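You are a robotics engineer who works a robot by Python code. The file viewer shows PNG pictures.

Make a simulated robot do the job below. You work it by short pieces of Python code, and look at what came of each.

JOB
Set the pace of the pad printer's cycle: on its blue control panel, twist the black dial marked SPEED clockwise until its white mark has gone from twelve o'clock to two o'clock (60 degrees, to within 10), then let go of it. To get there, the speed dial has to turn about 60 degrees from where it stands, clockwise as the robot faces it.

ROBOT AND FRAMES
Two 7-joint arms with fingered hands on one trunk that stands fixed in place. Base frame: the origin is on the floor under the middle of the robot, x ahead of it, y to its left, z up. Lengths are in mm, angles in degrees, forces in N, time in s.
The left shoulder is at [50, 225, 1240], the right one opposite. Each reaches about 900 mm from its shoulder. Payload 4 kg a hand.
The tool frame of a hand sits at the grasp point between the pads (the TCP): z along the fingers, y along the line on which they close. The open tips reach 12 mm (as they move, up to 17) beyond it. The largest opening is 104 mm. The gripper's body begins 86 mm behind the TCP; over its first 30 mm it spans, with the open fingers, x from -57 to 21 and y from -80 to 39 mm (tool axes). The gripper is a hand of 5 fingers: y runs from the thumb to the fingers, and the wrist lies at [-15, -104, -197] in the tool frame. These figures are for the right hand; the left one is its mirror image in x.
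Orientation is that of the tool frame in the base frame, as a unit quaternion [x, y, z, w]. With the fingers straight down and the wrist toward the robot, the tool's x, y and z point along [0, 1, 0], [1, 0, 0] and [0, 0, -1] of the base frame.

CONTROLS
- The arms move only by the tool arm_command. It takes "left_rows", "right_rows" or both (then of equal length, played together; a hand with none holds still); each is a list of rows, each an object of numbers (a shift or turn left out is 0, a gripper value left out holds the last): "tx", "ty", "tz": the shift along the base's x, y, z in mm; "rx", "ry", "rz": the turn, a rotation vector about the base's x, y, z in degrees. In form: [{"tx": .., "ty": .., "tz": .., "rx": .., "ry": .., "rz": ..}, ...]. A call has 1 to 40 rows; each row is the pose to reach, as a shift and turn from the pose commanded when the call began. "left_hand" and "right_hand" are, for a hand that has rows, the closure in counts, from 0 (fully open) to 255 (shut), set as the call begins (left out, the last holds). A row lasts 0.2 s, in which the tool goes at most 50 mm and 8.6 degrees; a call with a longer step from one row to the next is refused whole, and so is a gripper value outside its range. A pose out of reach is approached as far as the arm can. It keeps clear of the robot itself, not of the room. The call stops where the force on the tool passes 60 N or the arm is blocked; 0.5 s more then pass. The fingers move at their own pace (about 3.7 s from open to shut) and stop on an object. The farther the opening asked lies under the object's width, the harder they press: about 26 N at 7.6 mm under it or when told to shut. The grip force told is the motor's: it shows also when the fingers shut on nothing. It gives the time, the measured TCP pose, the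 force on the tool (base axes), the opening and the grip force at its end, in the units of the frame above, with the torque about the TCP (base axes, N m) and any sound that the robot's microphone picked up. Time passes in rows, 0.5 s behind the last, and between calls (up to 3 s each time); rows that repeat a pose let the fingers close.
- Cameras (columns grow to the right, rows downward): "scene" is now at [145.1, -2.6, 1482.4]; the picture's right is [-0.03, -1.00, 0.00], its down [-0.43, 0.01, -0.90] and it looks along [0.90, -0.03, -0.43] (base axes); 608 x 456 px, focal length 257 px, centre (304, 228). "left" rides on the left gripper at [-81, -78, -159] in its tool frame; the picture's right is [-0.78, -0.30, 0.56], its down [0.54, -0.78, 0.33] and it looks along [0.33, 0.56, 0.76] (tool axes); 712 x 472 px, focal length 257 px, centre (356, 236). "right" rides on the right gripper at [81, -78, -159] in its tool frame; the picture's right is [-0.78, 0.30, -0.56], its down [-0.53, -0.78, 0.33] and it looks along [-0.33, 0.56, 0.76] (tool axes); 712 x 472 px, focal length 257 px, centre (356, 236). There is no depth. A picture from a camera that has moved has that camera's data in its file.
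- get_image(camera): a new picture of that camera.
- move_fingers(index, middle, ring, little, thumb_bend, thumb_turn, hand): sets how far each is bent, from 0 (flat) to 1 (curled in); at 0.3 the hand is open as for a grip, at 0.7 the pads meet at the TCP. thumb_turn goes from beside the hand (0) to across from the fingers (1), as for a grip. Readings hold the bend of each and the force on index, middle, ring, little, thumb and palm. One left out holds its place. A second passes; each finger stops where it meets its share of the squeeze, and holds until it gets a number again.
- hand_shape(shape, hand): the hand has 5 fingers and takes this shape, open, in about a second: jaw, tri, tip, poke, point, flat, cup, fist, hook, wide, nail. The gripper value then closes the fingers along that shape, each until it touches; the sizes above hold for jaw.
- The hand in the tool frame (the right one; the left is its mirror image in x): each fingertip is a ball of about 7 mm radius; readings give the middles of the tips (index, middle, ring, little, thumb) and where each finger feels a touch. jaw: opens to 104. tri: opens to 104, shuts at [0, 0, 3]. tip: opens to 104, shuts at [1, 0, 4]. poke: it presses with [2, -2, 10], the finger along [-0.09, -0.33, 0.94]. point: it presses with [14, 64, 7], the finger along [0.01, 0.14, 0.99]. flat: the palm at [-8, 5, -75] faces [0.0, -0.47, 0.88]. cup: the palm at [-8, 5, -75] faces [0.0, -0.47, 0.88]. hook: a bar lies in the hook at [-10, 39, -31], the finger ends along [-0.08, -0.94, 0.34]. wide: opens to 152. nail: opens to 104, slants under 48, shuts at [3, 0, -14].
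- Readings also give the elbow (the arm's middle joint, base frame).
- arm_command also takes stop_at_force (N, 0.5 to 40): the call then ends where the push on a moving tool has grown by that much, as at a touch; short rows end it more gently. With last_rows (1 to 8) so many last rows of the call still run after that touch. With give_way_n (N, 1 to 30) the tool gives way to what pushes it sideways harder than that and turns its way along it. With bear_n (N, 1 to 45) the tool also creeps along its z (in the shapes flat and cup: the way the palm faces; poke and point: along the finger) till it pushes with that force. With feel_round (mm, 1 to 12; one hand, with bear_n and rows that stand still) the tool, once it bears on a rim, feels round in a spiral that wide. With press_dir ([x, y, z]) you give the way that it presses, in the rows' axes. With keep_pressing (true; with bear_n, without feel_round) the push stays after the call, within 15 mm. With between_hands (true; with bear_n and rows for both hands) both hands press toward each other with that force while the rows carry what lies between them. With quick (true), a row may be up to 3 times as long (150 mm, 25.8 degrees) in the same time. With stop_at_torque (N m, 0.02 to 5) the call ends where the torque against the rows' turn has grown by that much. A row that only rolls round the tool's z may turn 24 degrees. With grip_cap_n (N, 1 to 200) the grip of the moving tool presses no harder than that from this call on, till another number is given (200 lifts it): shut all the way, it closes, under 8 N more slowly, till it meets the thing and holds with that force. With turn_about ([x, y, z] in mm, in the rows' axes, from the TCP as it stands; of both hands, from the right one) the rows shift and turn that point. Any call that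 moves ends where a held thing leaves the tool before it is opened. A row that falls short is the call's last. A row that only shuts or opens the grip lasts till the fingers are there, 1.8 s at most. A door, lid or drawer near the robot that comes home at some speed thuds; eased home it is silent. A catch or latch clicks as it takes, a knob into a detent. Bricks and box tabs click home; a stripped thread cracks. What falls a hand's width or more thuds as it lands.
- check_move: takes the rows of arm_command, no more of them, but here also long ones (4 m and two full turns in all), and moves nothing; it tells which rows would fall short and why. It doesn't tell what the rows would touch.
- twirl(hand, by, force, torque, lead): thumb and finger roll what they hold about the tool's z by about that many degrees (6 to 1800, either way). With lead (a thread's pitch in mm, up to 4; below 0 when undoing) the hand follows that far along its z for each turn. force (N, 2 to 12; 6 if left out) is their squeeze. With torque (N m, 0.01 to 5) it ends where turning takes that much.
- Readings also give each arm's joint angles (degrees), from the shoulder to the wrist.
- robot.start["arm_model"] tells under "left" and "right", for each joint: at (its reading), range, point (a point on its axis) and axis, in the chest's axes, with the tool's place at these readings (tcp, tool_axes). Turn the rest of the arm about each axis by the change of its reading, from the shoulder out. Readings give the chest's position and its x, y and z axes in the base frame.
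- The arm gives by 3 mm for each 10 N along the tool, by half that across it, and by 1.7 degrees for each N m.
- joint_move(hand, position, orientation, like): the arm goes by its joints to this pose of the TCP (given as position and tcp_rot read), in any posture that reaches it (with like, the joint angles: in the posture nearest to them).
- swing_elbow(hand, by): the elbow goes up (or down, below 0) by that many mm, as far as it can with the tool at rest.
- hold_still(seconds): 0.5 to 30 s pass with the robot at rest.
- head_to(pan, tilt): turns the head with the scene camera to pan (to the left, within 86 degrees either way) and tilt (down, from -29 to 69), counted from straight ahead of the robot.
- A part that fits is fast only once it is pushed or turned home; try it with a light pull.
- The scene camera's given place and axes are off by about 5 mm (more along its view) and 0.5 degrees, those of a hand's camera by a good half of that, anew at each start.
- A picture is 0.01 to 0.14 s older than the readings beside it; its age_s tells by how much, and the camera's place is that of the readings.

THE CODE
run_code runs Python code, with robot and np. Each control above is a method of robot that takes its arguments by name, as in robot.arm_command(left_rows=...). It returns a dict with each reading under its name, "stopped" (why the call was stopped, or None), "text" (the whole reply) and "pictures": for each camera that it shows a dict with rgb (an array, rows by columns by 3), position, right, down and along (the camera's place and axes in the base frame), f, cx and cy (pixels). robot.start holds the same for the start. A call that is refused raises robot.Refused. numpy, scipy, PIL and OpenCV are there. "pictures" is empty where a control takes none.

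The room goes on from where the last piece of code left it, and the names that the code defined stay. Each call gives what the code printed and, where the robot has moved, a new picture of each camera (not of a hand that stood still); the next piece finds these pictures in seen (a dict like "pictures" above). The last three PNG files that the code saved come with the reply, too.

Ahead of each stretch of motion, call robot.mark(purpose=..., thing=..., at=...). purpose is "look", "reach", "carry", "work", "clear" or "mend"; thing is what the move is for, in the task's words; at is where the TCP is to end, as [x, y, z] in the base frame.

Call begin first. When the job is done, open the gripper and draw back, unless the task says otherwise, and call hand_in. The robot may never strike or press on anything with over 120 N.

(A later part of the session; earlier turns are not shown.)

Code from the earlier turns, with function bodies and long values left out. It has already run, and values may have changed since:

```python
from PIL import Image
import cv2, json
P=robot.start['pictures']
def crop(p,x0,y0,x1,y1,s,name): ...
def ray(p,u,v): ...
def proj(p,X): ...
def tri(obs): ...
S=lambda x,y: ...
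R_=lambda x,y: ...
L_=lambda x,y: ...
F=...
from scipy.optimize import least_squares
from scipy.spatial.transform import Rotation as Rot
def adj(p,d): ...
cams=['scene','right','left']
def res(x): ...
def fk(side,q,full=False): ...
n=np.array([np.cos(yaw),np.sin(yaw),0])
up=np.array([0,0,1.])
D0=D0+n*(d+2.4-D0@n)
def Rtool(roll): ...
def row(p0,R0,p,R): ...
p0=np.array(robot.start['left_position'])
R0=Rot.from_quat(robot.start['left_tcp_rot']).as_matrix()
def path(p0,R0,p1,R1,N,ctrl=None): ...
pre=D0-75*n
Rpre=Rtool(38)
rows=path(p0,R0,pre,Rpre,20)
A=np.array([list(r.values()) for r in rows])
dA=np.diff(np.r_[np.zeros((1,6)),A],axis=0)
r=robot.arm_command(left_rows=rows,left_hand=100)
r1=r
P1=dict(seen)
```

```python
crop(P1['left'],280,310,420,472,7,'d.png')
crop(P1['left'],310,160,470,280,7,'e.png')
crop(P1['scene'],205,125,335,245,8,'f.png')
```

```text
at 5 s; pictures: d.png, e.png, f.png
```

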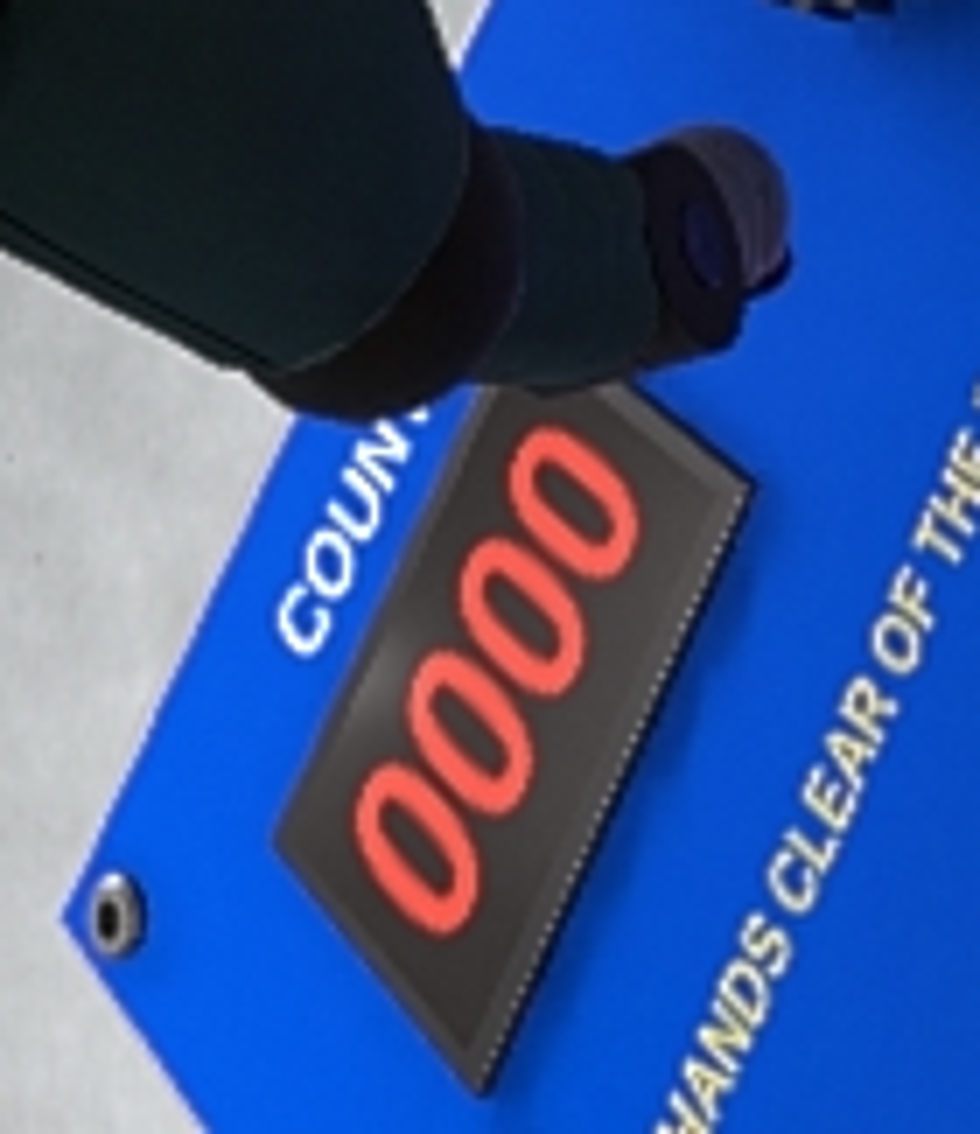

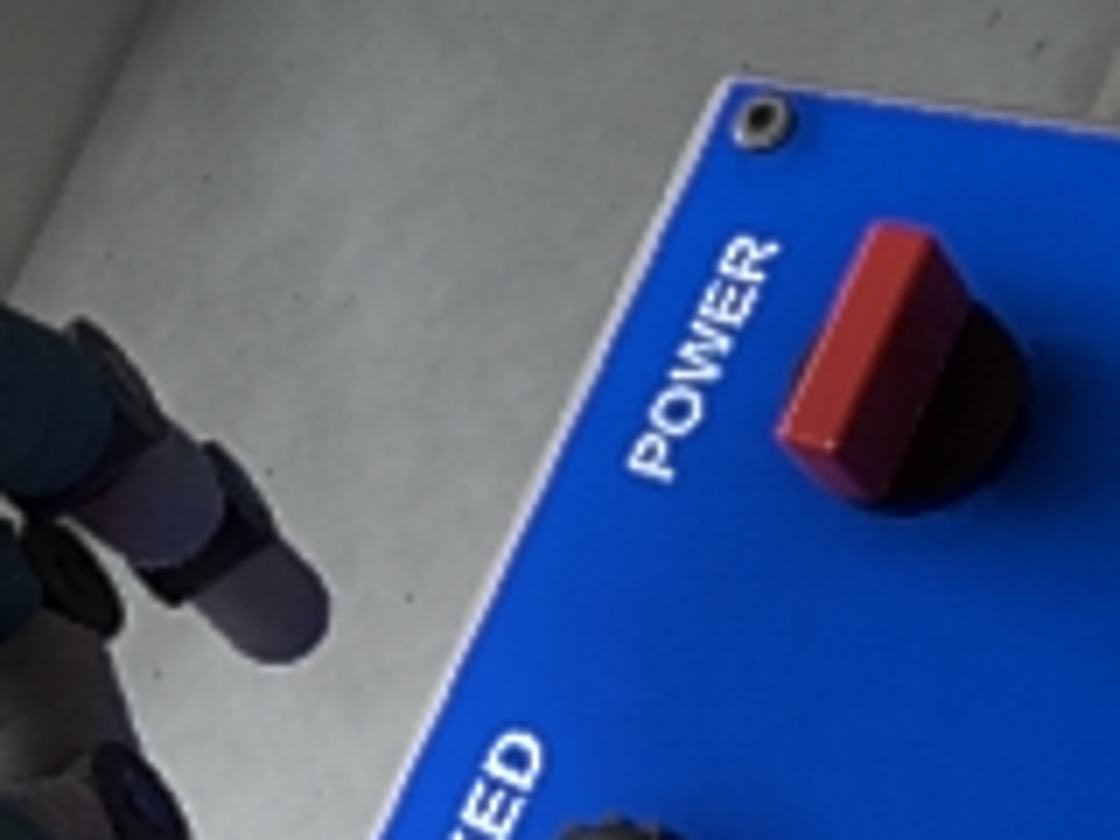

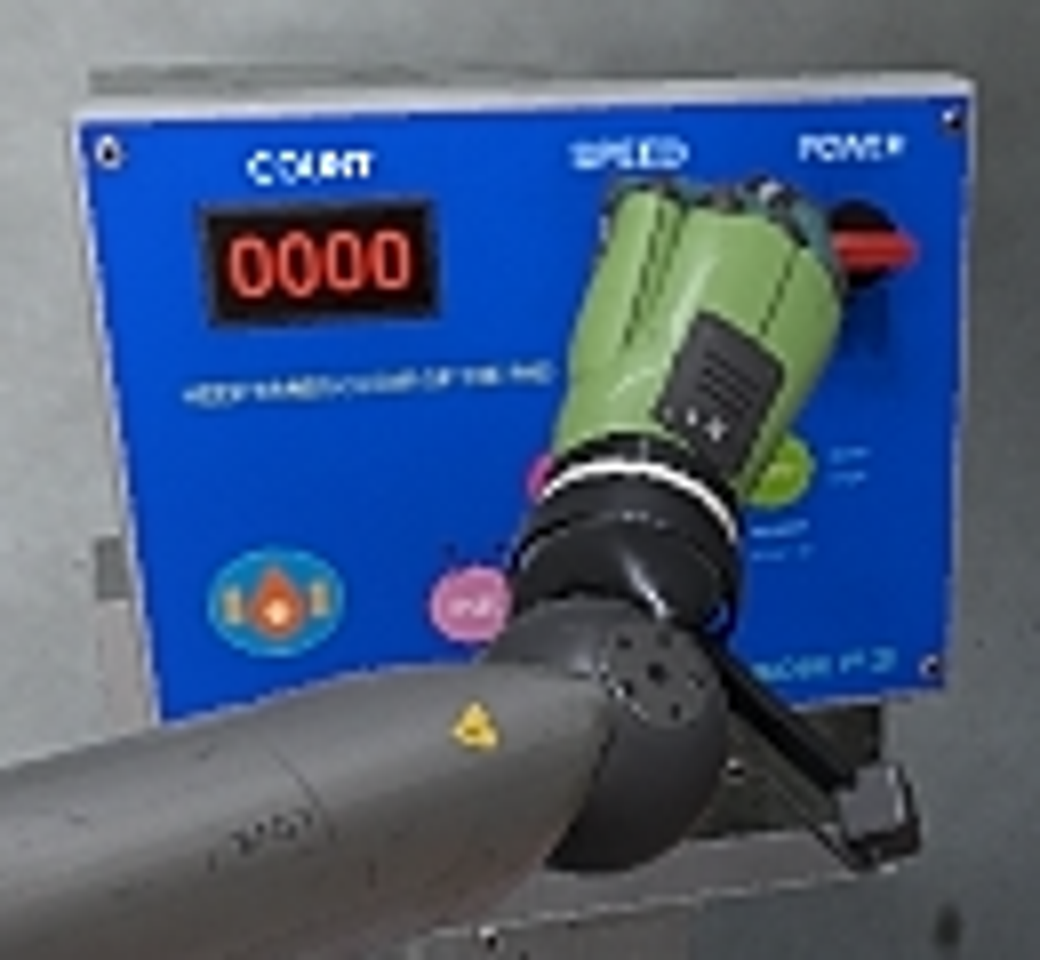

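```python
pl=P1['left']
A_=lambda x,y:(pl,(330+x/4,160+y/4))
B_=lambda x,y:(pl,(370+x/16,262+y/16))
D_=lambda x,y:(pl,(280+x/7,310+y/7))
E_=lambda x,y:(pl,(310+x/7,160+y/7))
G={k:list(v) for k,v in F.items()}
for k,o in {'TL':D_(108,915),'TR':E_(762,119),'mag':A_(619,869),'green':A_(786,489),'red':A_(1014,831),'led1':A_(817,789),'led2':A_(862,691),'SPEED':A_(190,491),'POWER':A_(322,204),'mark':B_(296,446),'dial':B_(430,510)}.items():G[k].append(o)
G['mark']=[(P['scene'],(270+283/18,142+232/18)),(P['right'],(302+296/14,26+270/14)),(P['left'],(385+450/20,75/20)),B_(296,446)]
G['dial']=[(P['scene'],(270+281/18,142+286/18)),(P['right'],(302+277/14,26+312/14)),B_(430,510)]
G['cBR']=[S(438,318),R_(423,131),L_(390,265),D_(753,484)]
G['cBL']=[S(211,331),L_(241,448),D_(479,1097)]
del G['pow']
Rc=Rot.from_quat(r1['left_tcp_rot']).as_matrix();pc=np.array(r1['left_position'])
tips=np.array(r1['left_fingertips'])@Rc.T+pc
print('tips',proj(pl,tips[[0,4]]),E_(275,608)[1],D_(715,200)[1],(proj(P['right'],tips[0])-[200,0])*5)
def adj2(p,d):
    B=np.c_[p['right'],p['down'],p['along']]
    return adj(p,np.r_[B@d[:3],B@d[3:]])
views=[(P['scene'],0),(P['right'],1),(P['left'],2),(pl,2)]
gn=list(G);hh={'mag':-2,'green':-2,'pink':-2,'red':-2,'logo':0,'SPEED':0,'POWER':0,'COUNT':0,'TL':-2,'TR':-2,'BL':-2,'BR':-2}
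def res2(x,usetip=True):
    cs={id(p):adj2(p,x[6*i:6*i+6]) for p,i in views}
    yaw,pit,d=x[18:21]
    n=np.array([np.cos(yaw)*np.cos(pit),np.sin(yaw)*np.cos(pit),np.sin(pit)]);r=[pit/.003]
    for i,sg in enumerate([1,.6,.6]):
        r+=list(x[6*i:6*i+3]/(np.array([3,3,5])*sg))+list(x[6*i+3:6*i+6]/(.35*sg))
    for j,k in enumerate(gn):
        Y=x[21+3*j:24+3*j]
        for p,uv in G[k]:
            r+=list((proj(cs[id(p)],Y)-uv)/((0.17 if k not in('dial','cBR','cBL') else .4)*(2 if p is pl else 1)))
        if k in hh:r.append((Y@n-d-hh[k])/1.0)
    if usetip:r+=list((proj(cs[id(pl)],tips[0])-E_(275,608)[1])/1.3)
    return np.array(r)
x0=np.r_[np.zeros(18),.27,0,902,np.concatenate([tri(G[k])[0] for k in gn])]
for ut in (False,True):
    sol=least_squares(res2,x0,args=(ut,));x=sol.x;sd=np.sqrt(np.diag(np.linalg.inv(sol.jac.T@sol.jac)))
    print(x[:18].reshape(3,6),np.degrees(x[18:20]),x[20],sol.cost)
    yaw,pit,d=x[18:21];nn=np.array([np.cos(yaw)*np.cos(pit),np.sin(yaw)*np.cos(pit),np.sin(pit)])
    Y={k:x[21+3*j:24+3*j] for j,k in enumerate(gn)}
    for j,k in enumerate(gn):
        if ut or k in('dial','mark'):print(k,Y[k],sd[21+3*j:24+3*j],round(Y[k]@nn-d,1))
cal=x[:18].reshape(3,6).copy()
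```

```text
tips [[347.68 241.54]
 [377.04 333.46]] (349.2857142857143, 246.85714285714286) (382.1428571428571, 338.57142857142856) [688.44 292.97]
[[ 1.53 -1.49  0.99 -0.    0.45 -0.12]
 [ 0.75 -1.73  1.32 -0.03  0.14  0.33]
 [-1.55  0.16  1.95  0.09  0.14 -0.06]] [15.43  0.04] 913.2450353439278 27.43770100899666
mark [ 916.52   22.18 1352.42] [1.07 1.32 0.73] -23.0
dial [ 919.33   22.57 1344.23] [1.48 1.4  0.91] -20.2
[[ 1.71 -1.88  1.74  0.01  0.54  0.  ]
 [ 1.59 -1.36  1.84 -0.06  0.15  0.46]
 [-1.18 -1.92  2.17  0.11  0.17  0.05]] [15.46  0.05] 913.0729003620489 31.30076664699782
TL [ 888.16  202.3  1388.42] [0.92 0.94 0.82] -1.9
TR [ 970.14  -96.26 1388.62] [1.   0.86 0.68] -2.5
BL [ 888.04  202.38 1166.48] [1.37 0.93 1.27] -2.2
BR [ 970.92  -96.44 1165.37] [1.58 0.97 1.02] -2.0
mag [ 930.57   50.99 1259.05] [1.05 0.82 0.72] -1.5
green [ 951.87  -26.03 1257.67] [1.15 0.82 0.64] -1.5
pink [ 918.65   91.19 1213.96] [1.29 0.85 0.99] -2.3
red [ 941.11   13.58 1211.07] [1.2  0.82 0.72] -1.3
led1 [ 937.51   21.47 1236.17] [1.15 0.82 0.7 ] -2.7
led2 [ 942.96    2.9  1235.43] [1.19 0.82 0.68] -2.4
logo [ 900.26  164.78 1222.19] [1.28 0.89 1.08] -0.4
SPEED [ 938.4    26.63 1380.46] [0.96 0.84 0.71] -0.3
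POWER [ 961.46  -57.11 1380.79] [1.   0.84 0.68] -0.4
COUNT [ 908.41  137.22 1380.99] [1.25 0.88 0.8 ] 0.3
s1 [ 930.64  155.39 1116.54] [1.83 0.95 1.51] 26.3
s2 [ 973.83   -9.88 1116.52] [1.99 0.94 1.39] 23.9
mark [ 916.73   20.25 1352.8 ] [0.89 0.81 0.64] -22.9
dial [ 919.51   20.58 1344.65] [1.35 0.93 0.83] -20.2
cBR [ 917.54   96.85 1326.57] [1.23 0.91 0.84] -1.7
cBL [ 895.44  176.15 1326.51] [1.23 1.05 0.95] -1.9
at 5 s; pictures: none, as the robot has not moved
```

```python
n=np.array([np.cos(yaw),np.sin(yaw),0]);rt=np.cross(n,up);dp=d-np.sin(pit)*1344
def onplane(p,uv,h):
    o,dd=ray(p,*uv);return o+dd*((dp-h-o@n)/(dd@n))
plc=adj2(pl,cal[2]);prc=adj2(P['right'],cal[1]);psc=adj2(P['scene'],cal[0])
ribs=[(440,245),(528,262),(603,322),(655,408),(668,518),(642,628),(580,715),(490,768),(393,775),(303,745),(237,682),(195,592),(190,495),(273,313),(349,262)]
for h in(18,20,22):
    W=np.array([onplane(plc,B_(*q)[1],h) for q in ribs]);w=np.c_[W@rt,W[:,2]]
    s=least_squares(lambda c:np.linalg.norm(w-c[:2],axis=1)-c[2],[*w.mean(0),16]);print(h,s.x,np.std(s.fun))
m0,m1=[onplane(plc,B_(*q)[1],22.7) for q in((362,483),(228,410))]
print('mark',m0@rt,m0[2],m1@rt,m1[2],np.degrees(np.arctan2((m1-m0)@rt,(m1-m0)[2])),'SPEED',Y['SPEED']@rt)
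for p,uv in((psc,(270+276/18,142+279/18)),(prc,(302+277/14,26+281/14))):
    q=onplane(p,uv,11);print(q@rt,q[2])
cu,cz=Y['mark']@rt,1343.8
ax=lambda h:n*(dp-h)+rt*cu+up*cz
for roll in(60,68,76):
    for h in(19,17,15):
        rr=robot.check_move(left_rows=[row(pc,Rc,ax(45),Rtool(roll)),row(pc,Rc,ax(h),Rtool(roll))])
        print(roll,h,round(np.linalg.norm(ax(h)+Rtool(roll)@np.array([15.2,-104.4,-197.3])-[50.3,225,1239.1]),1),rr['text'].split('\n')[0])
```

```text
18 [ 224.57 1346.31   15.47] 0.07324417269113376
20 [ 224.68 1345.31   15.33] 0.07258794549523484
22 [ 224.79 1344.31   15.19] 0.07193171829933358
mark 224.39831017386044 1347.9033651975767 224.51201818281612 1357.8909934192518 0.6522777386006726 SPEED 224.44580186787735
226.17960574849795 1344.342230755468
225.26713679566345 1343.486737924059
60 19 676.9 every row is in reach
60 17 678.6 every row is in reach
60 15 680.3 every row is in reach
68 19 676.2 every row is in reach
68 17 677.9 every row is in reach
68 15 679.7 every row is in reach
76 19 676.9 every row is in reach
76 17 678.6 every row is in reach
76 15 680.3 every row is in reach
at 5 s; pictures: scene
```

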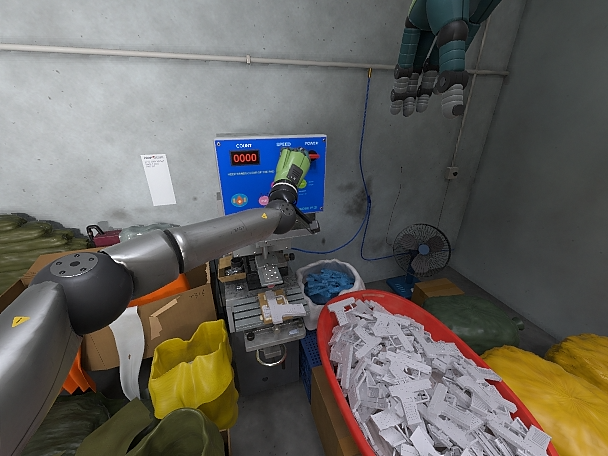

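```python
cu,cz=224.6,1344.4
goal=ax(17);Rg=Rtool(68)
ss=lambda s:(lambda t:t*t*(3-2*t))(min(max(s,0),1))
dv=goal-pc;dn=dv@n;lat=dv-dn*n;rv=Rot.from_matrix(Rg@Rc.T).as_rotvec()
N=14;rows=[]
for i in range(1,N+1):
    s=i/N;a=ss(s/0.55);b=1-(1-ss(s))**1.25
    rows.append(row(pc,Rc,pc+lat*a+dn*n*b,Rot.from_rotvec(rv*a).as_matrix()@Rc))
chk=robot.check_move(left_rows=rows);print(chk['text'])
if chk['text'].startswith('every'):
    robot.mark(purpose="reach",thing="black dial marked SPEED",at=[float(v) for v in goal])
    r2=robot.arm_command(left_rows=rows,left_hand=128);print(r2['text'],goal)
```

```text
every row is in reach
left fingertips at the last pose, as now bent (base frame): [[935.0, -11.0, 1359.0], [875.0, 16.0, 1351.0], [865.0, 23.0, 1364.0], [856.0, 27.0, 1375.0], [915.0, 58.0, 1329.0]]
t: 8.3
left_position: [921.7, 22.7, 1342.3]
left_tcp_rot: [0.668, 0.229, 0.707, 0.04]
left_force: [0.2, -0.2, -1.1]
left_moment: [0.01, 0.03, -0.02]
left_finger_gap: 50.7
left_grip_force: 0.0
left_shape: tip
left_bend: [0.5, 0.93, 0.95, 0.96, 0.52, 1.0]
left_finger forces: [0.0, 0.0, 0.1, 0.1, 0.1, 0.0]
left_fingertips: [[0.0, 33.0, 4.1], [9.2, -3.5, -47.0], [24.6, -7.1, -55.5], [35.5, -7.7, -61.9], [0.3, -33.6, 3.4]]
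left_joint angles: [98.6, -4.2, -101.7, 19.3, -53.8, -9.8, 85.6]
left_elbow: [393.6, 182.0, 1286.5]
right_position: [439.9, -138.8, 1485.1]
right_tcp_rot: [0.707, 0.707, -0.001, 0.0]
right_force: [0.2, 0.0, 0.3]
right_moment: [-0.02, 0.0, -0.02]
right_finger_gap: 103.8
right_grip_force: 0.1
right_shape: jaw
right_bend: [0.3, 0.3, 0.3, 0.3, 0.3, 0.97]
right_finger forces: [0.1, 0.0, 0.0, 0.0, 0.0, 0.0]
right_fingertips: [[5.4, 58.1, 2.9], [-11.2, 59.2, 3.7], [-28.1, 58.7, -0.3], [-43.1, 56.6, -18.9], [-0.2, -59.3, 2.7]]
right_joint angles: [143.1, 32.7, -83.8, 84.1, -77.6, 105.9, -126.1]
right_elbow: [232.2, -397.5, 1484.5]
left joints allow a turn about the tool's z of: [20.0, -20.0]
chest position: [0.3, 0.2, 1239.1]
chest axes: [[1.0, 0.0, 0.0], [0.0, 1.0, -0.0001], [0.0, 0.0001, 1.0]]
head pan, tilt: [-1.6, 25.5] [ 922.39   22.05 1344.4 ]
at 8 s; pictures: scene, left
```

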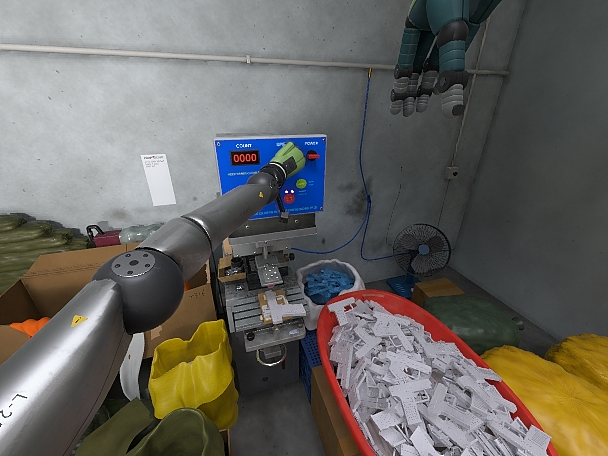

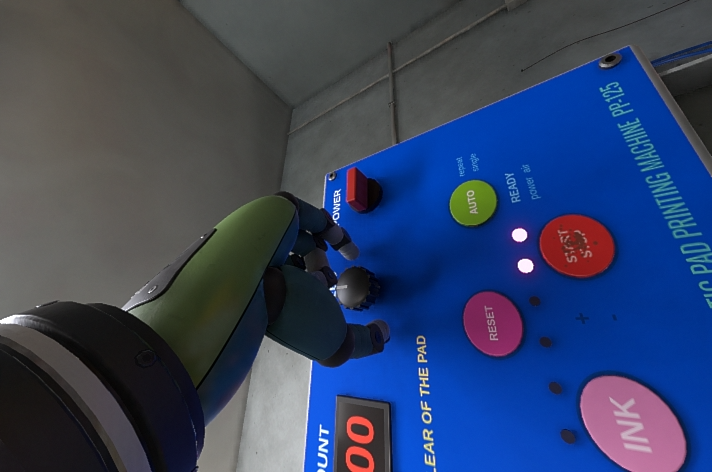

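```python
P2=dict(seen);g=robot.get_image(camera='right');P2['right']=g['pictures']['right']
g=robot.get_image(camera='left');P2['left']=g['pictures']['left'];print({k:g[k] for k in g if k in('left_position','left_tcp_rot','t')})
R2=Rot.from_quat(r2['left_tcp_rot']).as_matrix();p2=np.array(r2['left_position'])
print('dial face in tool',R2.T@(ax(22)-p2),'rot err',np.degrees(Rot.from_matrix(R2@Rg.T).as_rotvec()))
def overlay(p,pc_,box,s,name,rr):
    x0,y0,x1,y1=box
    im=np.array(Image.fromarray(p['rgb']).crop(box).resize(((x1-x0)*s,(y1-y0)*s),Image.BICUBIC))
    im=(255*(im/255.)**.7).astype(np.uint8)
    f=lambda X:tuple(int(v) for v in((proj(pc_,X)-[x0,y0])*s))
    for h in(0,22):
        for a in np.radians(np.arange(0,360,15)):cv2.circle(im,f(ax(h)+15.2*(up*np.cos(a)+rt*np.sin(a))),2,(255,255,0),-1)
    RR=Rot.from_quat(rr['left_tcp_rot']).as_matrix()
    for t in(np.array(rr['left_fingertips'])@RR.T+rr['left_position'])[[0,4]]:cv2.circle(im,f(t),4,(0,255,0),-1)
    for k in('TR','green','mag','led1','led2'):cv2.circle(im,f(Y[k]),3,(255,0,0),-1)
    Image.fromarray(im).save(name)
overlay(P2['left'],adj2(P2['left'],cal[2]),(300,160,540,370),5,'a.png',r2)
overlay(P2['right'],prc,(280,15,380,100),10,'b.png',r2)
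```

```text
{}
dial face in tool [ 1.66  1.53 -4.51] rot err [-0.11 -0.2   0.23]
at 8 s; pictures: a.png, b.png
```

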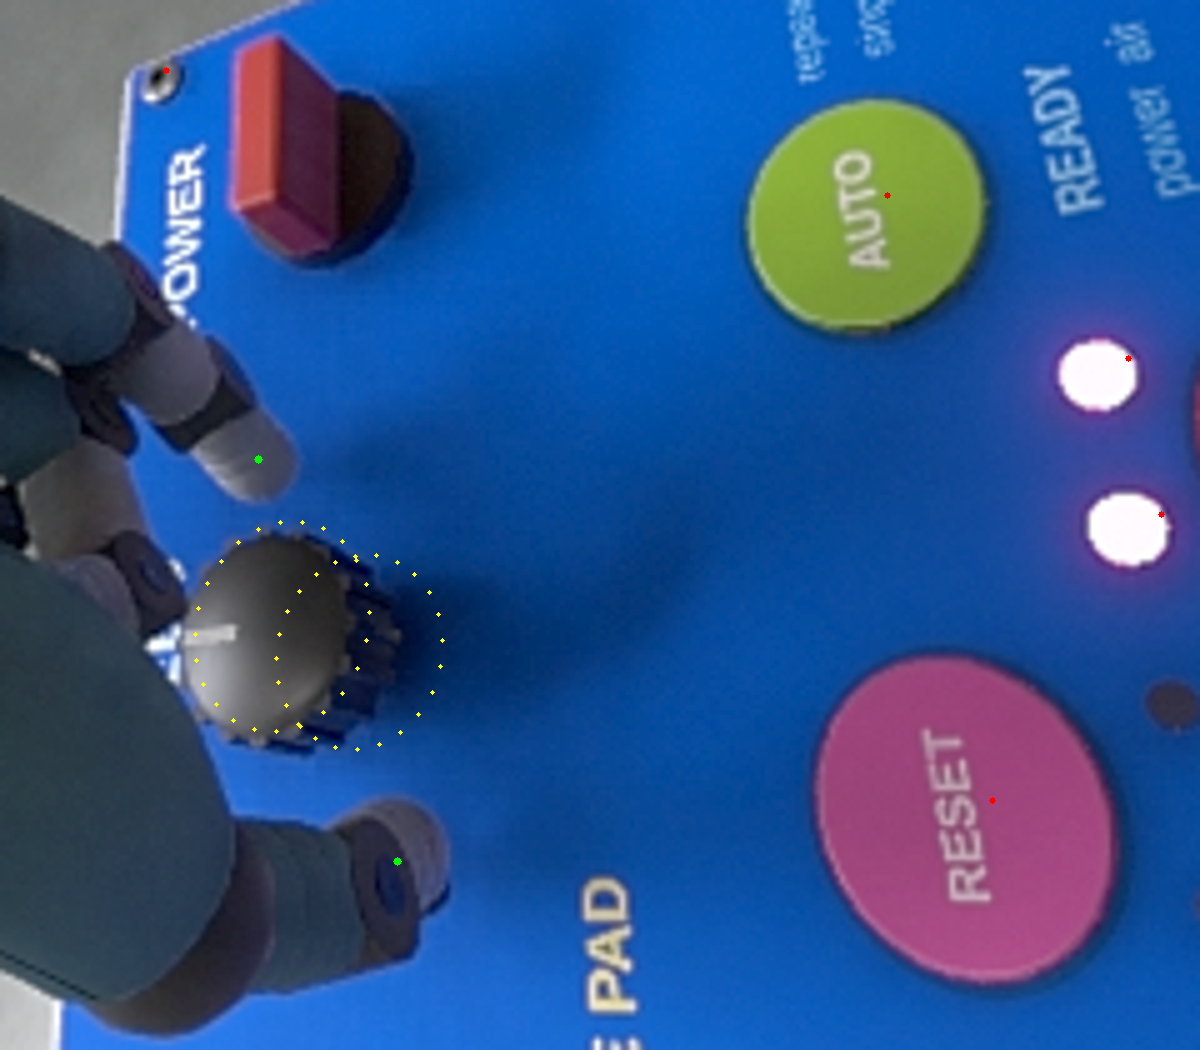

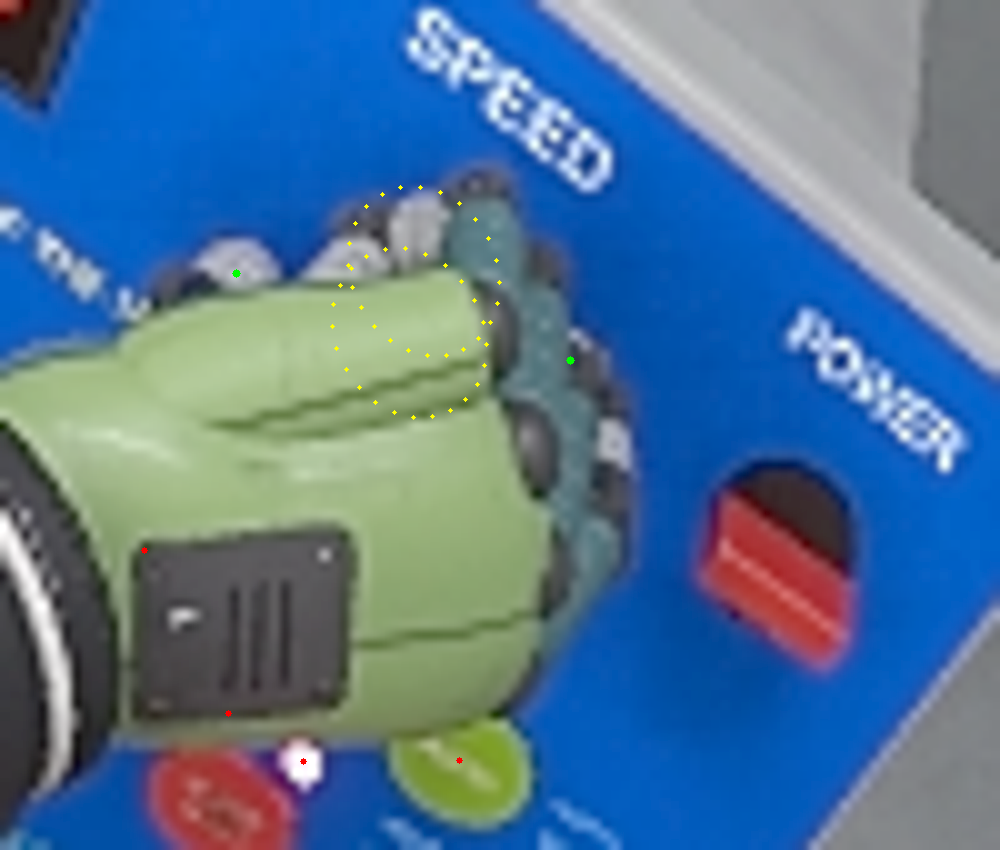

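```python
pl2=P2['left'];H_=lambda x,y:(pl2,(300+x/5,160+y/5))
print(pl2['position'],p2+R2@[-81,-78,-159], pl['position'],pc+Rc@[-81,-78,-159])
for k,o in {'TR':H_(157,80),'mag':H_(964,818),'green':H_(866,214),'led1':H_(1128,529),'led2':H_(1098,374),'mark':H_(210,635),'dial':H_(264,636),'BR':(pl2,(609.5,59.5)),'red':(pl2,(577,244.5))}.items():G[k].append(o)
tips2=np.array(r2['left_fingertips'])@R2.T+p2
views=[(P['scene'],0,None),(P['right'],1,None),(P['left'],2,0),(pl,2,1),(pl2,2,2)]
M=21+3*len(gn)
def cams3(x):
    cs={}
    for p,i,e in views:
        q=adj2(p,x[6*i:6*i+6])
        cs[id(p)]=q if e is None else adj(q,x[M+6*e:M+6*e+6])
    return cs
def res3(x,sp):
    cs=cams3(x);yaw,pit,d=x[18:21]
    n=np.array([np.cos(yaw)*np.cos(pit),np.sin(yaw)*np.cos(pit),np.sin(pit)]);r=[pit/.003]
    for i,sg in enumerate([1,.6,.6]):
        r+=list(x[6*i:6*i+3]/(np.array([3,3,5])*sg))+list(x[6*i+3:6*i+6]/(.35*sg))
    r+=list((x[M:].reshape(3,6)/(sp*np.array([1,1,1,.15,.15,.15]))).ravel())
    for j,k in enumerate(gn):
        Yk=x[21+3*j:24+3*j]
        for p,uv in G[k]:
            r+=list((proj(cs[id(p)],Yk)-uv)/((0.17 if k not in('dial','cBR','cBL') else .4)*(2.5 if (p is pl or p is pl2) else 1)))
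        if k in hh:r.append((Yk@n-d-hh[k])/1.0)
    r+=list((proj(adj2(pl,x[12:18]),tips[0])-E_(275,608)[1])/1.3)
    r+=list((proj(adj2(pl2,x[12:18]),tips2[0])-H_(257,461)[1])/1.3)
    return np.array(r)
for sp in(.2,1.):
    s3=least_squares(res3,np.r_[x[:M],np.zeros(18)],args=(sp,));x3=s3.x
    print(x3[:18].reshape(3,6),x3[M:].reshape(3,6),np.degrees(x3[18:20]),x3[20],s3.cost)
    Y3={k:x3[21+3*j:24+3*j] for j,k in enumerate(gn)}
    ca=cams3(x3)[id(pl2)];cb=adj2(pl2,x3[12:18]);Bm=lambda p:np.c_[p['right'],p['down'],p['along']]
    for k in('dial','mark','SPEED'):
        w=cb['position']+Bm(cb)@Bm(ca).T@(Y3[k]-ca['position']);print(k,Y3[k],w,R2.T@(w-p2))
```

```text
[ 758.2   20.8 1239.1] [ 757.63   19.93 1237.42] [ 708.8  -48.2 1231.6] [ 709.16  -49.2  1233.72]
[[ 1.95 -1.65  5.09  0.27  0.58  0.23]
 [ 2.46 -1.34  3.67  0.11  0.17  0.73]
 [-0.12 -3.33  3.73  0.43 -0.08  0.17]] [[-0.06 -0.05  0.05 -0.01 -0.   -0.01]
 [-0.03  0.32  0.43  0.   -0.04  0.03]
 [ 0.05 -0.23 -0.5   0.    0.04 -0.02]] [15.36  0.12] 915.4628835767054 61.772688905771375
dial [ 920.16   18.84 1347.36] [ 920.04   19.12 1347.99] [ 4.14  4.93 -2.55]
mark [ 917.47   18.36 1355.26] [ 917.35   18.64 1355.89] [11.57  7.66 -5.25]
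SPEED [ 939.04   24.65 1383.03] [ 938.89   24.93 1383.68] [37.33 17.91 17.27]
[[ 2.2  -1.44  2.25  0.12  0.48 -0.02]
 [ 1.93 -1.16  1.88  0.02  0.13  0.41]
 [-0.81 -2.21  1.54  0.16  0.06  0.03]] [[-0.72  0.27 -0.29 -0.08  0.04  0.06]
 [ 0.05  0.68  1.18  0.04 -0.05  0.13]
 [-0.04 -0.36 -1.28  0.03  0.09 -0.05]] [15.47  0.  ] 910.7727003120866 38.63161272896037
dial [ 918.28   20.97 1345.82] [ 918.15   21.51 1347.37] [ 4.63  2.09 -3.72]
mark [ 915.72   20.45 1353.84] [ 915.58   20.99 1355.4 ] [12.15  4.94 -6.32]
SPEED [ 937.16   26.98 1381.49] [ 936.97   27.54 1383.08] [37.93 14.87 16.12]
at 8 s; pictures: none, as the robot has not moved
```

```python
camT=np.array([-81,-78,-159.])
Bs=[Rot.from_quat(q['left_tcp_rot']).as_matrix().T@Bm(p) for q,p in((robot.start,P['left']),(r1,pl),(r2,pl2))]
Bt=Rot.from_matrix(np.array(Bs)).mean().as_matrix()
print([np.degrees(Rot.from_matrix(b@Bt.T).as_rotvec()) for b in Bs])
def toolpose(p):
    R=Bm(p)@Bt.T;return p['position']-R@camT,R
for q,p in((robot.start,P['left']),(r1,pl),(r2,pl2),(r2,seen['left'])):print(q['left_position'],toolpose(p)[0],fk('left',q['left_joint angles'])[0])
def t2w(p,t):
    a,R=toolpose(p);return a+R@np.array(t)
def trueW(x,p,t):
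    ca=cams3(x)[id(p)];cb=adj2(p,x[12:18]);return ca['position']+Bm(ca)@Bm(cb).T@(t2w(p,t)-cb['position'])
def res4(x,sp):
    r=list(res3(x,sp)[:-4]);cs=cams3(x)
    r+=list((proj(cs[id(pl)],trueW(x,pl,[-.2,38.8,4.1]))-E_(275,608)[1])/.8)
    r+=list((proj(cs[id(pl2)],trueW(x,pl2,[-.1,33,4.1]))-H_(257,461)[1])/.8)
    r+=list((proj(cs[id(pl2)],trueW(x,pl2,[.3,-33.6,3]))-H_(396,850)[1])/2)
    r+=list((proj(cs[id(P['right'])],trueW(x,pl2,[.3,-33.6,3]))-(280+23.7,15+27.7))/.5)
    r+=list((proj(cs[id(P['right'])],trueW(x,pl,[-.2,38.8,4.1]))-(200+668/5,286/5))/.5)
    return np.array(r)
for sp in(.5,1.,2.):
    s4=least_squares(res4,x3,args=(sp,));x4=s4.x
    print(x4[12:18],x4[M:].reshape(3,6)[:,:3].ravel(),s4.cost,s4.fun[-10:])
    Y4={k:x4[21+3*j:24+3*j] for j,k in enumerate(gn)}
    o=trueW(x4,pl2,[0,0,0]);Rt=np.array([trueW(x4,pl2,e)-o for e in np.eye(3)]).T
    n4=np.array([np.cos(x4[18]),np.sin(x4[18]),x4[19]])
    print('tcp',o,'h',x4[20]-o@n4,'dial',Rt.T@(Y4['dial']-o),'from mark',Rt.T@(Y4['mark']-8.5*up-o),x4[20]-Y4['mark']@n4)
```

```text
[array([0.02, 0.08, 0.08]), array([ 0.03,  0.01, -0.18]), array([-0.05, -0.08,  0.11])]
[479.7, 232.6, 1438.4] [ 480.41  232.79 1438.16] [ 479.68  232.91 1436.63]
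[858.8, 7.9, 1344.5] [ 858.37    9.3  1342.28] [ 858.52    8.72 1343.99]
[921.7, 22.7, 1342.3] [ 922.43   23.18 1343.75] [ 922.06   22.64 1341.11]
[921.7, 22.7, 1342.3] [ 922.43   23.18 1343.75] [ 922.06   22.64 1341.11]
[-1.02 -1.78  1.56  0.18  0.08  0.05] [-0.2   0.09 -0.22  0.11  0.66  1.35 -0.1  -0.59 -1.2 ] 48.85042957378265 [ 0.04  0.19 -0.32  0.67 -0.67  1.3   0.8   0.2  -0.18  1.76]
tcp [ 922.47   22.39 1342.34] h 15.482991400702872 dial [ 3.3   1.43 -4.72] from mark [ 2.93  1.11 -7.3 ] 22.781709717278545
[-1.05 -1.72  0.94  0.14  0.08  0.03] [-0.55  0.26 -0.62  0.07  0.84  1.61 -0.18 -0.48 -1.33] 39.726800182334145 [ 0.1  -0.12 -0.27  0.34 -0.71  1.    1.3   0.08  0.26  1.27]
tcp [ 922.4    22.49 1342.22] h 15.145138857196116 dial [ 3.27  1.01 -5.02] from mark [ 2.91  0.69 -7.59] 22.745523828359183
[-0.97 -1.78  0.6   0.13  0.05  0.03] [-1.51  0.76 -1.36 -0.29  1.25  1.86 -0.4   0.12 -1.62] 36.03211061220881 [ 0.16 -0.14 -0.22  0.31 -0.72  0.92  1.44  0.01  0.47  1.01]
tcp [ 922.19   23.25 1341.9 ] h 15.036616103289134 dial [ 3.26  0.9  -5.15] from mark [ 2.9   0.57 -7.74] 22.786040028250454
at 8 s; pictures: none, as the robot has not moved
```

```python
sh=R2@np.array([2.7,1.0,0]);print(sh)
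rows=[dict(zip(('tx','ty','tz'),map(float,sh*a))) for a in(.6,1,1,1,1)]
robot.mark(purpose="reach",thing="black dial marked SPEED",at=[float(v) for v in p2+sh])
r3=robot.arm_command(left_rows=rows,left_hand=255,grip_cap_n=8)
show=lambda r:print('\n'.join(l for l in r['text'].split('\n') if not l.startswith(('right','chest','head'))))
show(r3)
def gam(p,box,s,name):
    im=np.array(Image.fromarray(p['rgb']).crop(box).resize(((box[2]-box[0])*s,(box[3]-box[1])*s),Image.BICUBIC))
    Image.fromarray((255*(im/255.)**.7).astype(np.uint8)).save(name)
pl3=robot.get_image(camera='left')['pictures']['left'];gam(pl3,(300,220,420,360),7,'a.png')
```

```text
[-0.03  0.09  2.88]
t: 9.8
left_position: [921.1, 23.2, 1347.3]
left_tcp_rot: [0.668, 0.228, 0.707, 0.041]
left_force: [-1.0, 0.1, 0.0]
left_mean force: [0.01, -0.29, -0.21]
left_moment: [0.01, -0.02, -0.02]
left_finger_gap: 24.0
left_grip_force: 6.7
left_shape: tip
left_bend: [0.58, 0.93, 0.95, 0.96, 0.61, 1.0]
left_finger forces: [1.0, 0.0, 0.0, 0.0, 1.4, 0.1]
left_fingertips: [[-0.6, 20.8, 3.1], [9.2, -3.5, -47.0], [24.6, -7.1, -55.5], [35.5, -7.7, -61.9], [-0.2, -21.2, 2.7]]
left_touch: [[-0.4, 14.9, 3.2], -, -, -, [-0.1, -13.7, 3.1]]
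left_joint angles: [98.8, -4.4, -101.5, 18.8, -54.7, -9.4, 86.4]
left_elbow: [394.7, 176.4, 1290.1]
left joints allow a turn about the tool's z of: [20.0, -10.0]
at 10 s; pictures: scene, left, a.png
```

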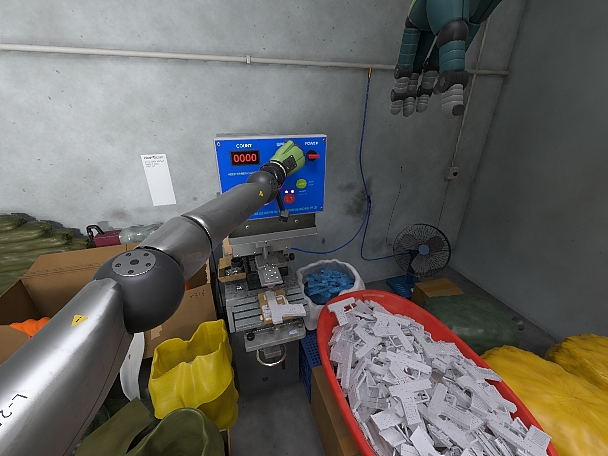

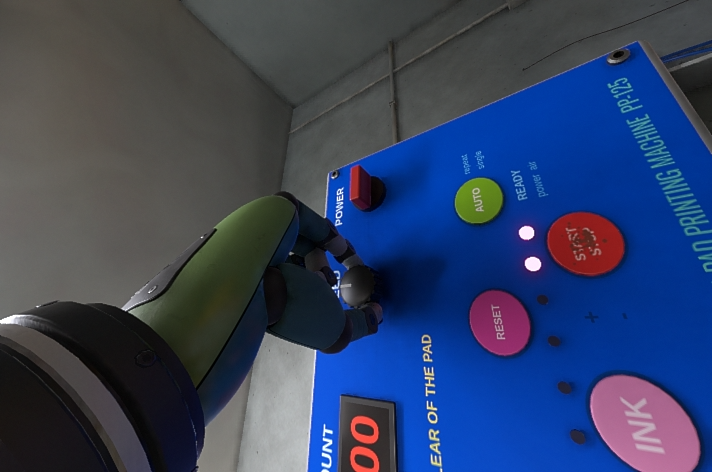

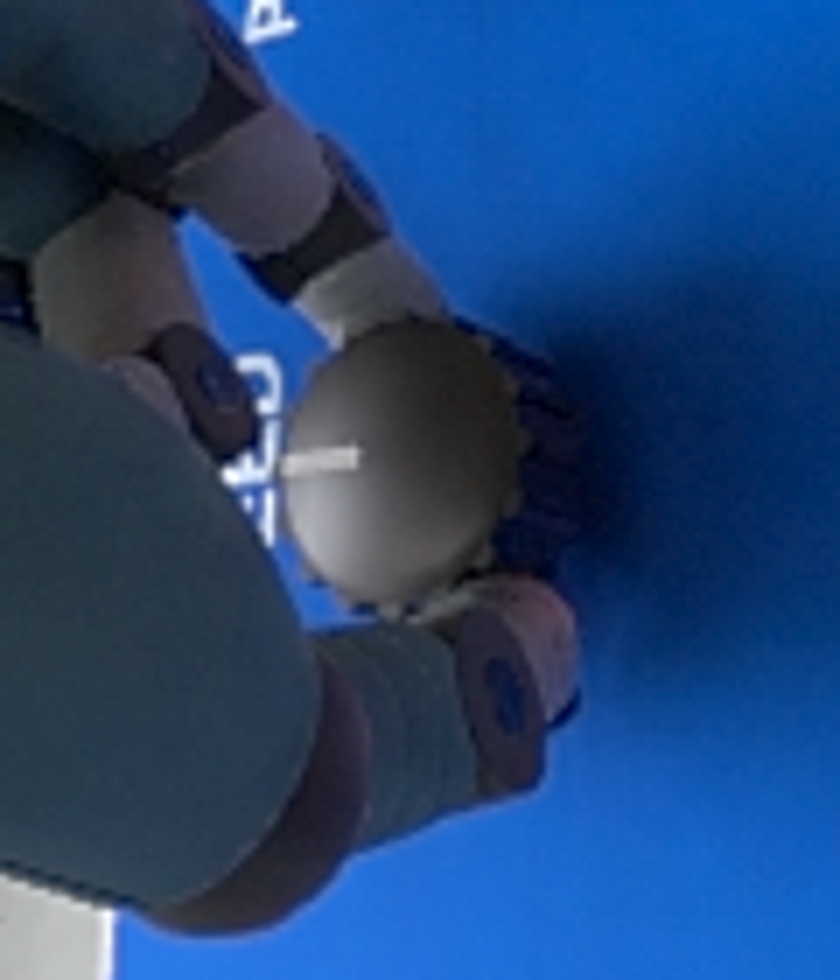

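```python
robot.mark(purpose="work",thing="black dial marked SPEED",at=[float(v) for v in r3['left_position']])
r4=robot.twirl(hand="left",by=60,force=8);show(r4)
pl4=robot.get_image(camera='left')['pictures']['left'];gam(pl4,(300,220,420,360),7,'a.png')
def rect(p,h,name=None,W=30,s=12):
    g=(np.arange(2*W*s)+.5)/s-W;U,V=np.meshgrid(g,-g)
    uv=proj(p,ax(h)+U[...,None]*rt+V[...,None]*up).astype(np.float32)-.5
    im=cv2.remap(p['rgb'],uv[...,0],uv[...,1],cv2.INTER_CUBIC)
    return (255*(im/255.)**.7).astype(np.uint8)
Image.fromarray(np.hstack([rect(adj2(q,cal[2]),22.7,W=25) for q in(pl3,pl4)])).save('b.png')
```

```text
t: 16.7
left_position: [921.2, 23.6, 1347.5]
left_tcp_rot: [0.668, 0.228, 0.707, 0.041]
left_force: [0.0, -0.6, -0.6]
left_moment: [-0.01, -0.02, 0.06]
left_finger_gap: 32.1
left_grip_force: 0.1
left_shape: tip
left_bend: [0.56, 0.88, 0.91, 0.92, 0.58, 1.0]
left_finger forces: [0.0, 0.0, 0.0, 0.0, 0.1, 0.1]
left_fingertips: [[0.1, 24.7, 4.3], [10.4, -0.9, -39.8], [24.5, -6.4, -48.2], [36.7, -7.1, -55.5], [0.4, -25.1, 3.0]]
left_joint angles: [98.9, -4.4, -101.5, 18.8, -54.7, -9.4, 86.4]
left_elbow: [394.7, 176.4, 1290.1]
fingers rolled: 58.0
strokes: 3
at 17 s; pictures: scene, left, a.png, b.png
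```

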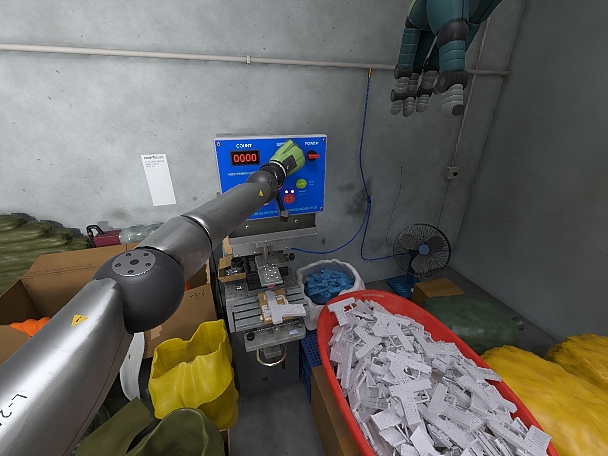

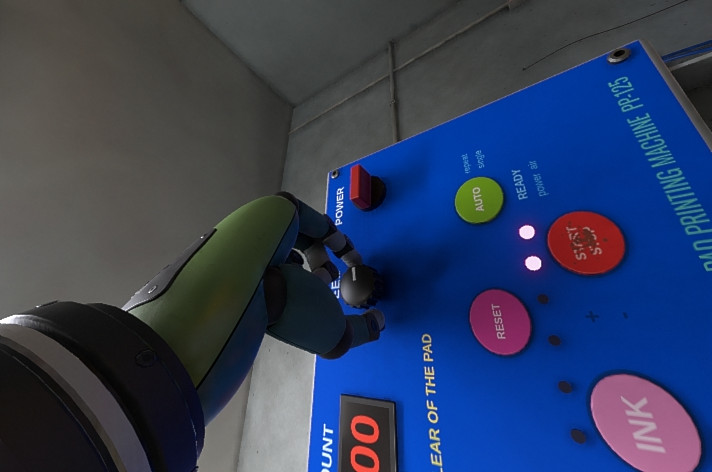

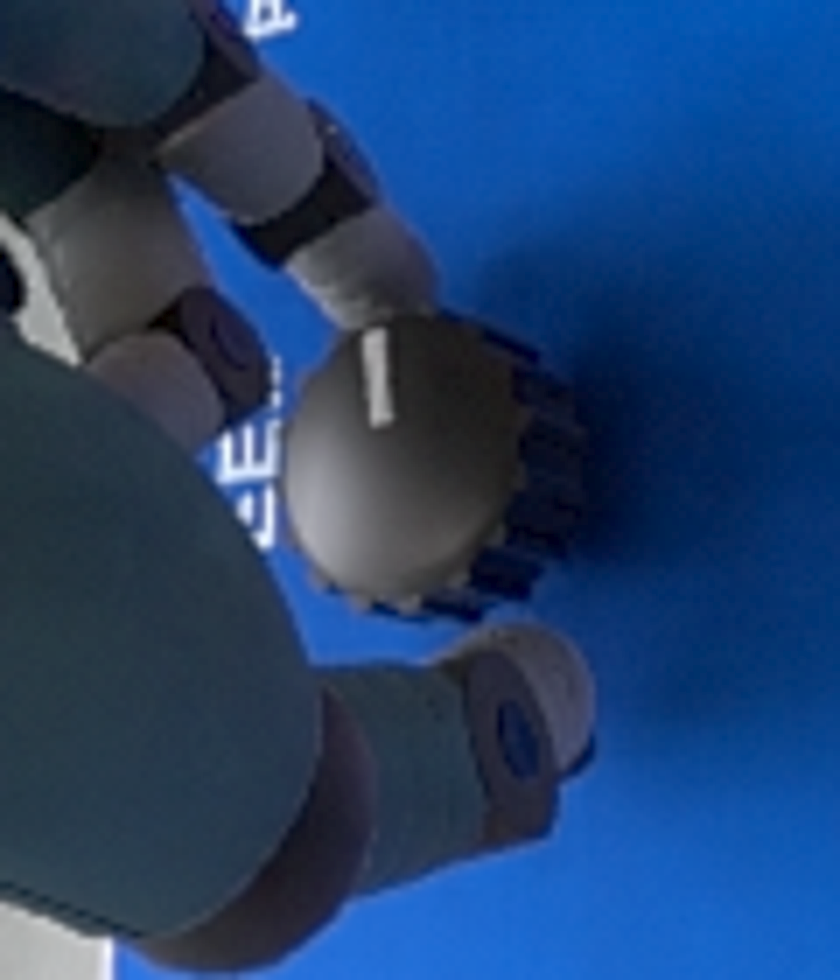

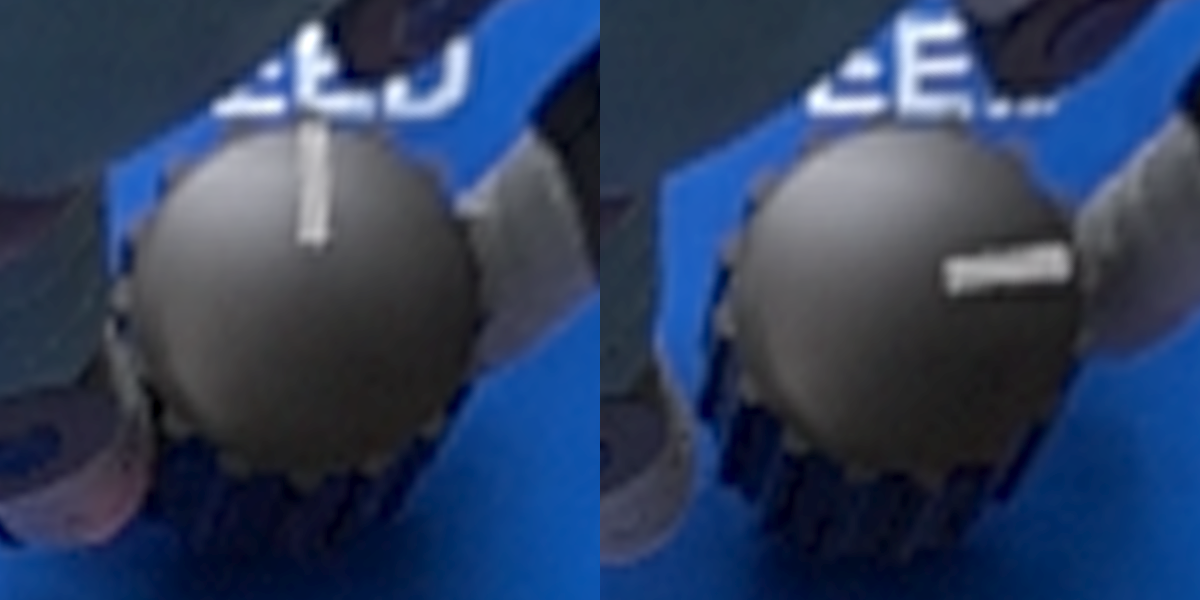

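```python
robot.mark(purpose="mend",thing="black dial marked SPEED",at=[float(v) for v in r4['left_position']])
r5=robot.twirl(hand="left",by=-16,force=8);show(r5)
pl5=robot.get_image(camera='left')['pictures']['left']
ims=[rect(adj2(q,cal[2]),22.7,W=25) for q in(pl3,pl5)]
Image.fromarray(np.hstack(ims)).save('b.png')
```

```text
t: 22.0
left_position: [921.3, 23.6, 1347.1]
left_tcp_rot: [0.668, 0.228, 0.707, 0.041]
left_force: [0.2, -0.2, -0.1]
left_mean force: [1.63, -0.71, 0.71]
left_moment: [0.0, 0.0, 0.01]
left_finger_gap: 31.1
left_grip_force: 0.1
left_shape: tip
left_bend: [0.57, 0.95, 0.97, 0.99, 0.59, 1.0]
left_finger forces: [0.1, 0.0, 0.0, 0.0, 0.0, 0.1]
left_fingertips: [[-4.1, 24.0, 5.2], [8.2, -2.7, -50.8], [25.0, -5.9, -58.8], [35.7, -7.4, -64.9], [5.5, -23.2, 3.0]]
left_joint angles: [98.8, -4.4, -101.5, 18.8, -54.7, -9.4, 86.4]
left_elbow: [396.0, 179.9, 1292.1]
fingers rolled: -15.0
strokes: 1
at 22 s; pictures: scene, b.png
```

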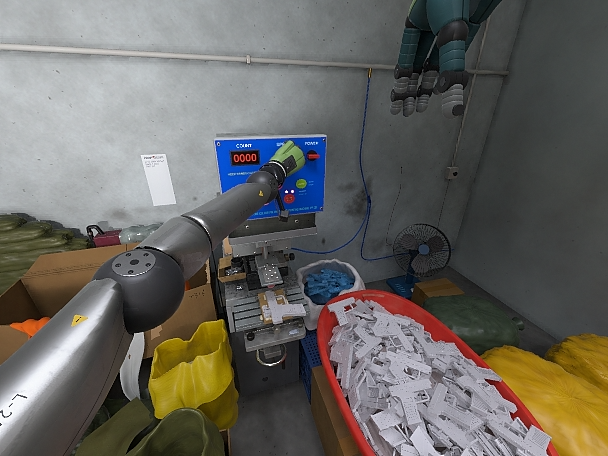

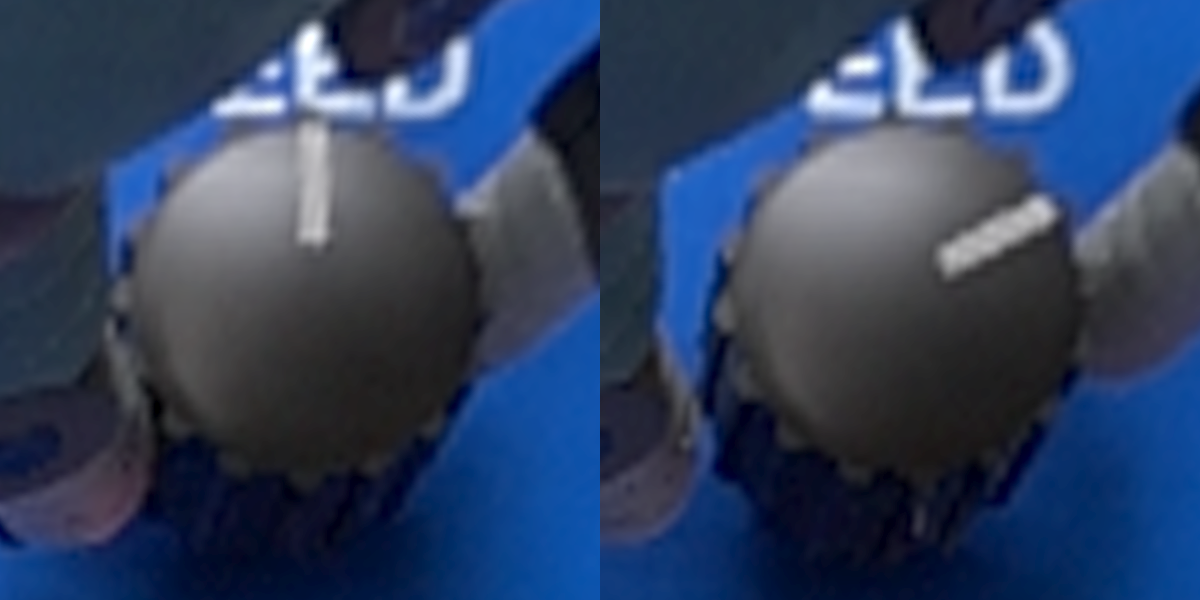

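```python
p5=np.array(r5['left_position']);R5=Rot.from_quat(r5['left_tcp_rot']).as_matrix()
end=p5-190*n-150*rt
rows=[];N=15
for i in range(1,N+1):
    s=ss(i/N);p=p5-190*n*(1-(1-s)**1.3)-150*rt*ss((i/N-.3)/.7)
    rows.append(row(p5,R5,p,R5))
chk=robot.check_move(left_rows=rows);print(chk['text'],end)
if chk['text'].startswith('every'):
    robot.mark(purpose="clear",thing="black dial marked SPEED",at=[float(v) for v in end])
    r6=robot.arm_command(left_rows=rows,left_hand=0);show(r6)
    Q={c:robot.get_image(camera=c)['pictures'][c] for c in cams}
    Image.fromarray(np.hstack([rect(adj2(Q[c],cal[i]),22.7,W=25,s=9) for i,c in enumerate(cams)])).save('b.png')
    crop(Q['right'],200,0,400,140,5,'a.png')
```

```text
every row is in reach
left fingertips at the last pose, as now bent (base frame): [[710.0, 95.0, 1352.0], [648.0, 109.0, 1353.0], [638.0, 116.0, 1367.0], [631.0, 119.0, 1377.0], [695.0, 141.0, 1342.0]] [ 698.19  117.53 1347.1 ]
t: 25.4
left_position: [698.3, 118.1, 1346.5]
left_tcp_rot: [0.668, 0.228, 0.707, 0.041]
left_force: [0.6, -0.5, -0.1]
left_moment: [0.02, -0.01, 0.0]
left_finger_gap: 97.4
left_grip_force: 0.0
left_shape: tip
left_bend: [0.3, 0.93, 0.95, 0.96, 0.35, 0.97]
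left_finger forces: [0.1, 0.1, 0.0, 0.0, 0.0, 0.0]
left_fingertips: [[-0.8, 57.8, 2.2], [9.1, -2.6, -47.8], [24.6, -6.7, -55.6], [35.6, -8.4, -61.9], [-1.4, -58.7, 1.4]]
left_joint angles: [113.4, 41.4, -106.5, 105.7, -7.8, -45.2, 39.2]
left_elbow: [305.8, 441.4, 1344.0]
left joints allow a turn about the tool's z of: [60.0, -210.0]
at 27 s; pictures: scene, left, b.png, a.png
```

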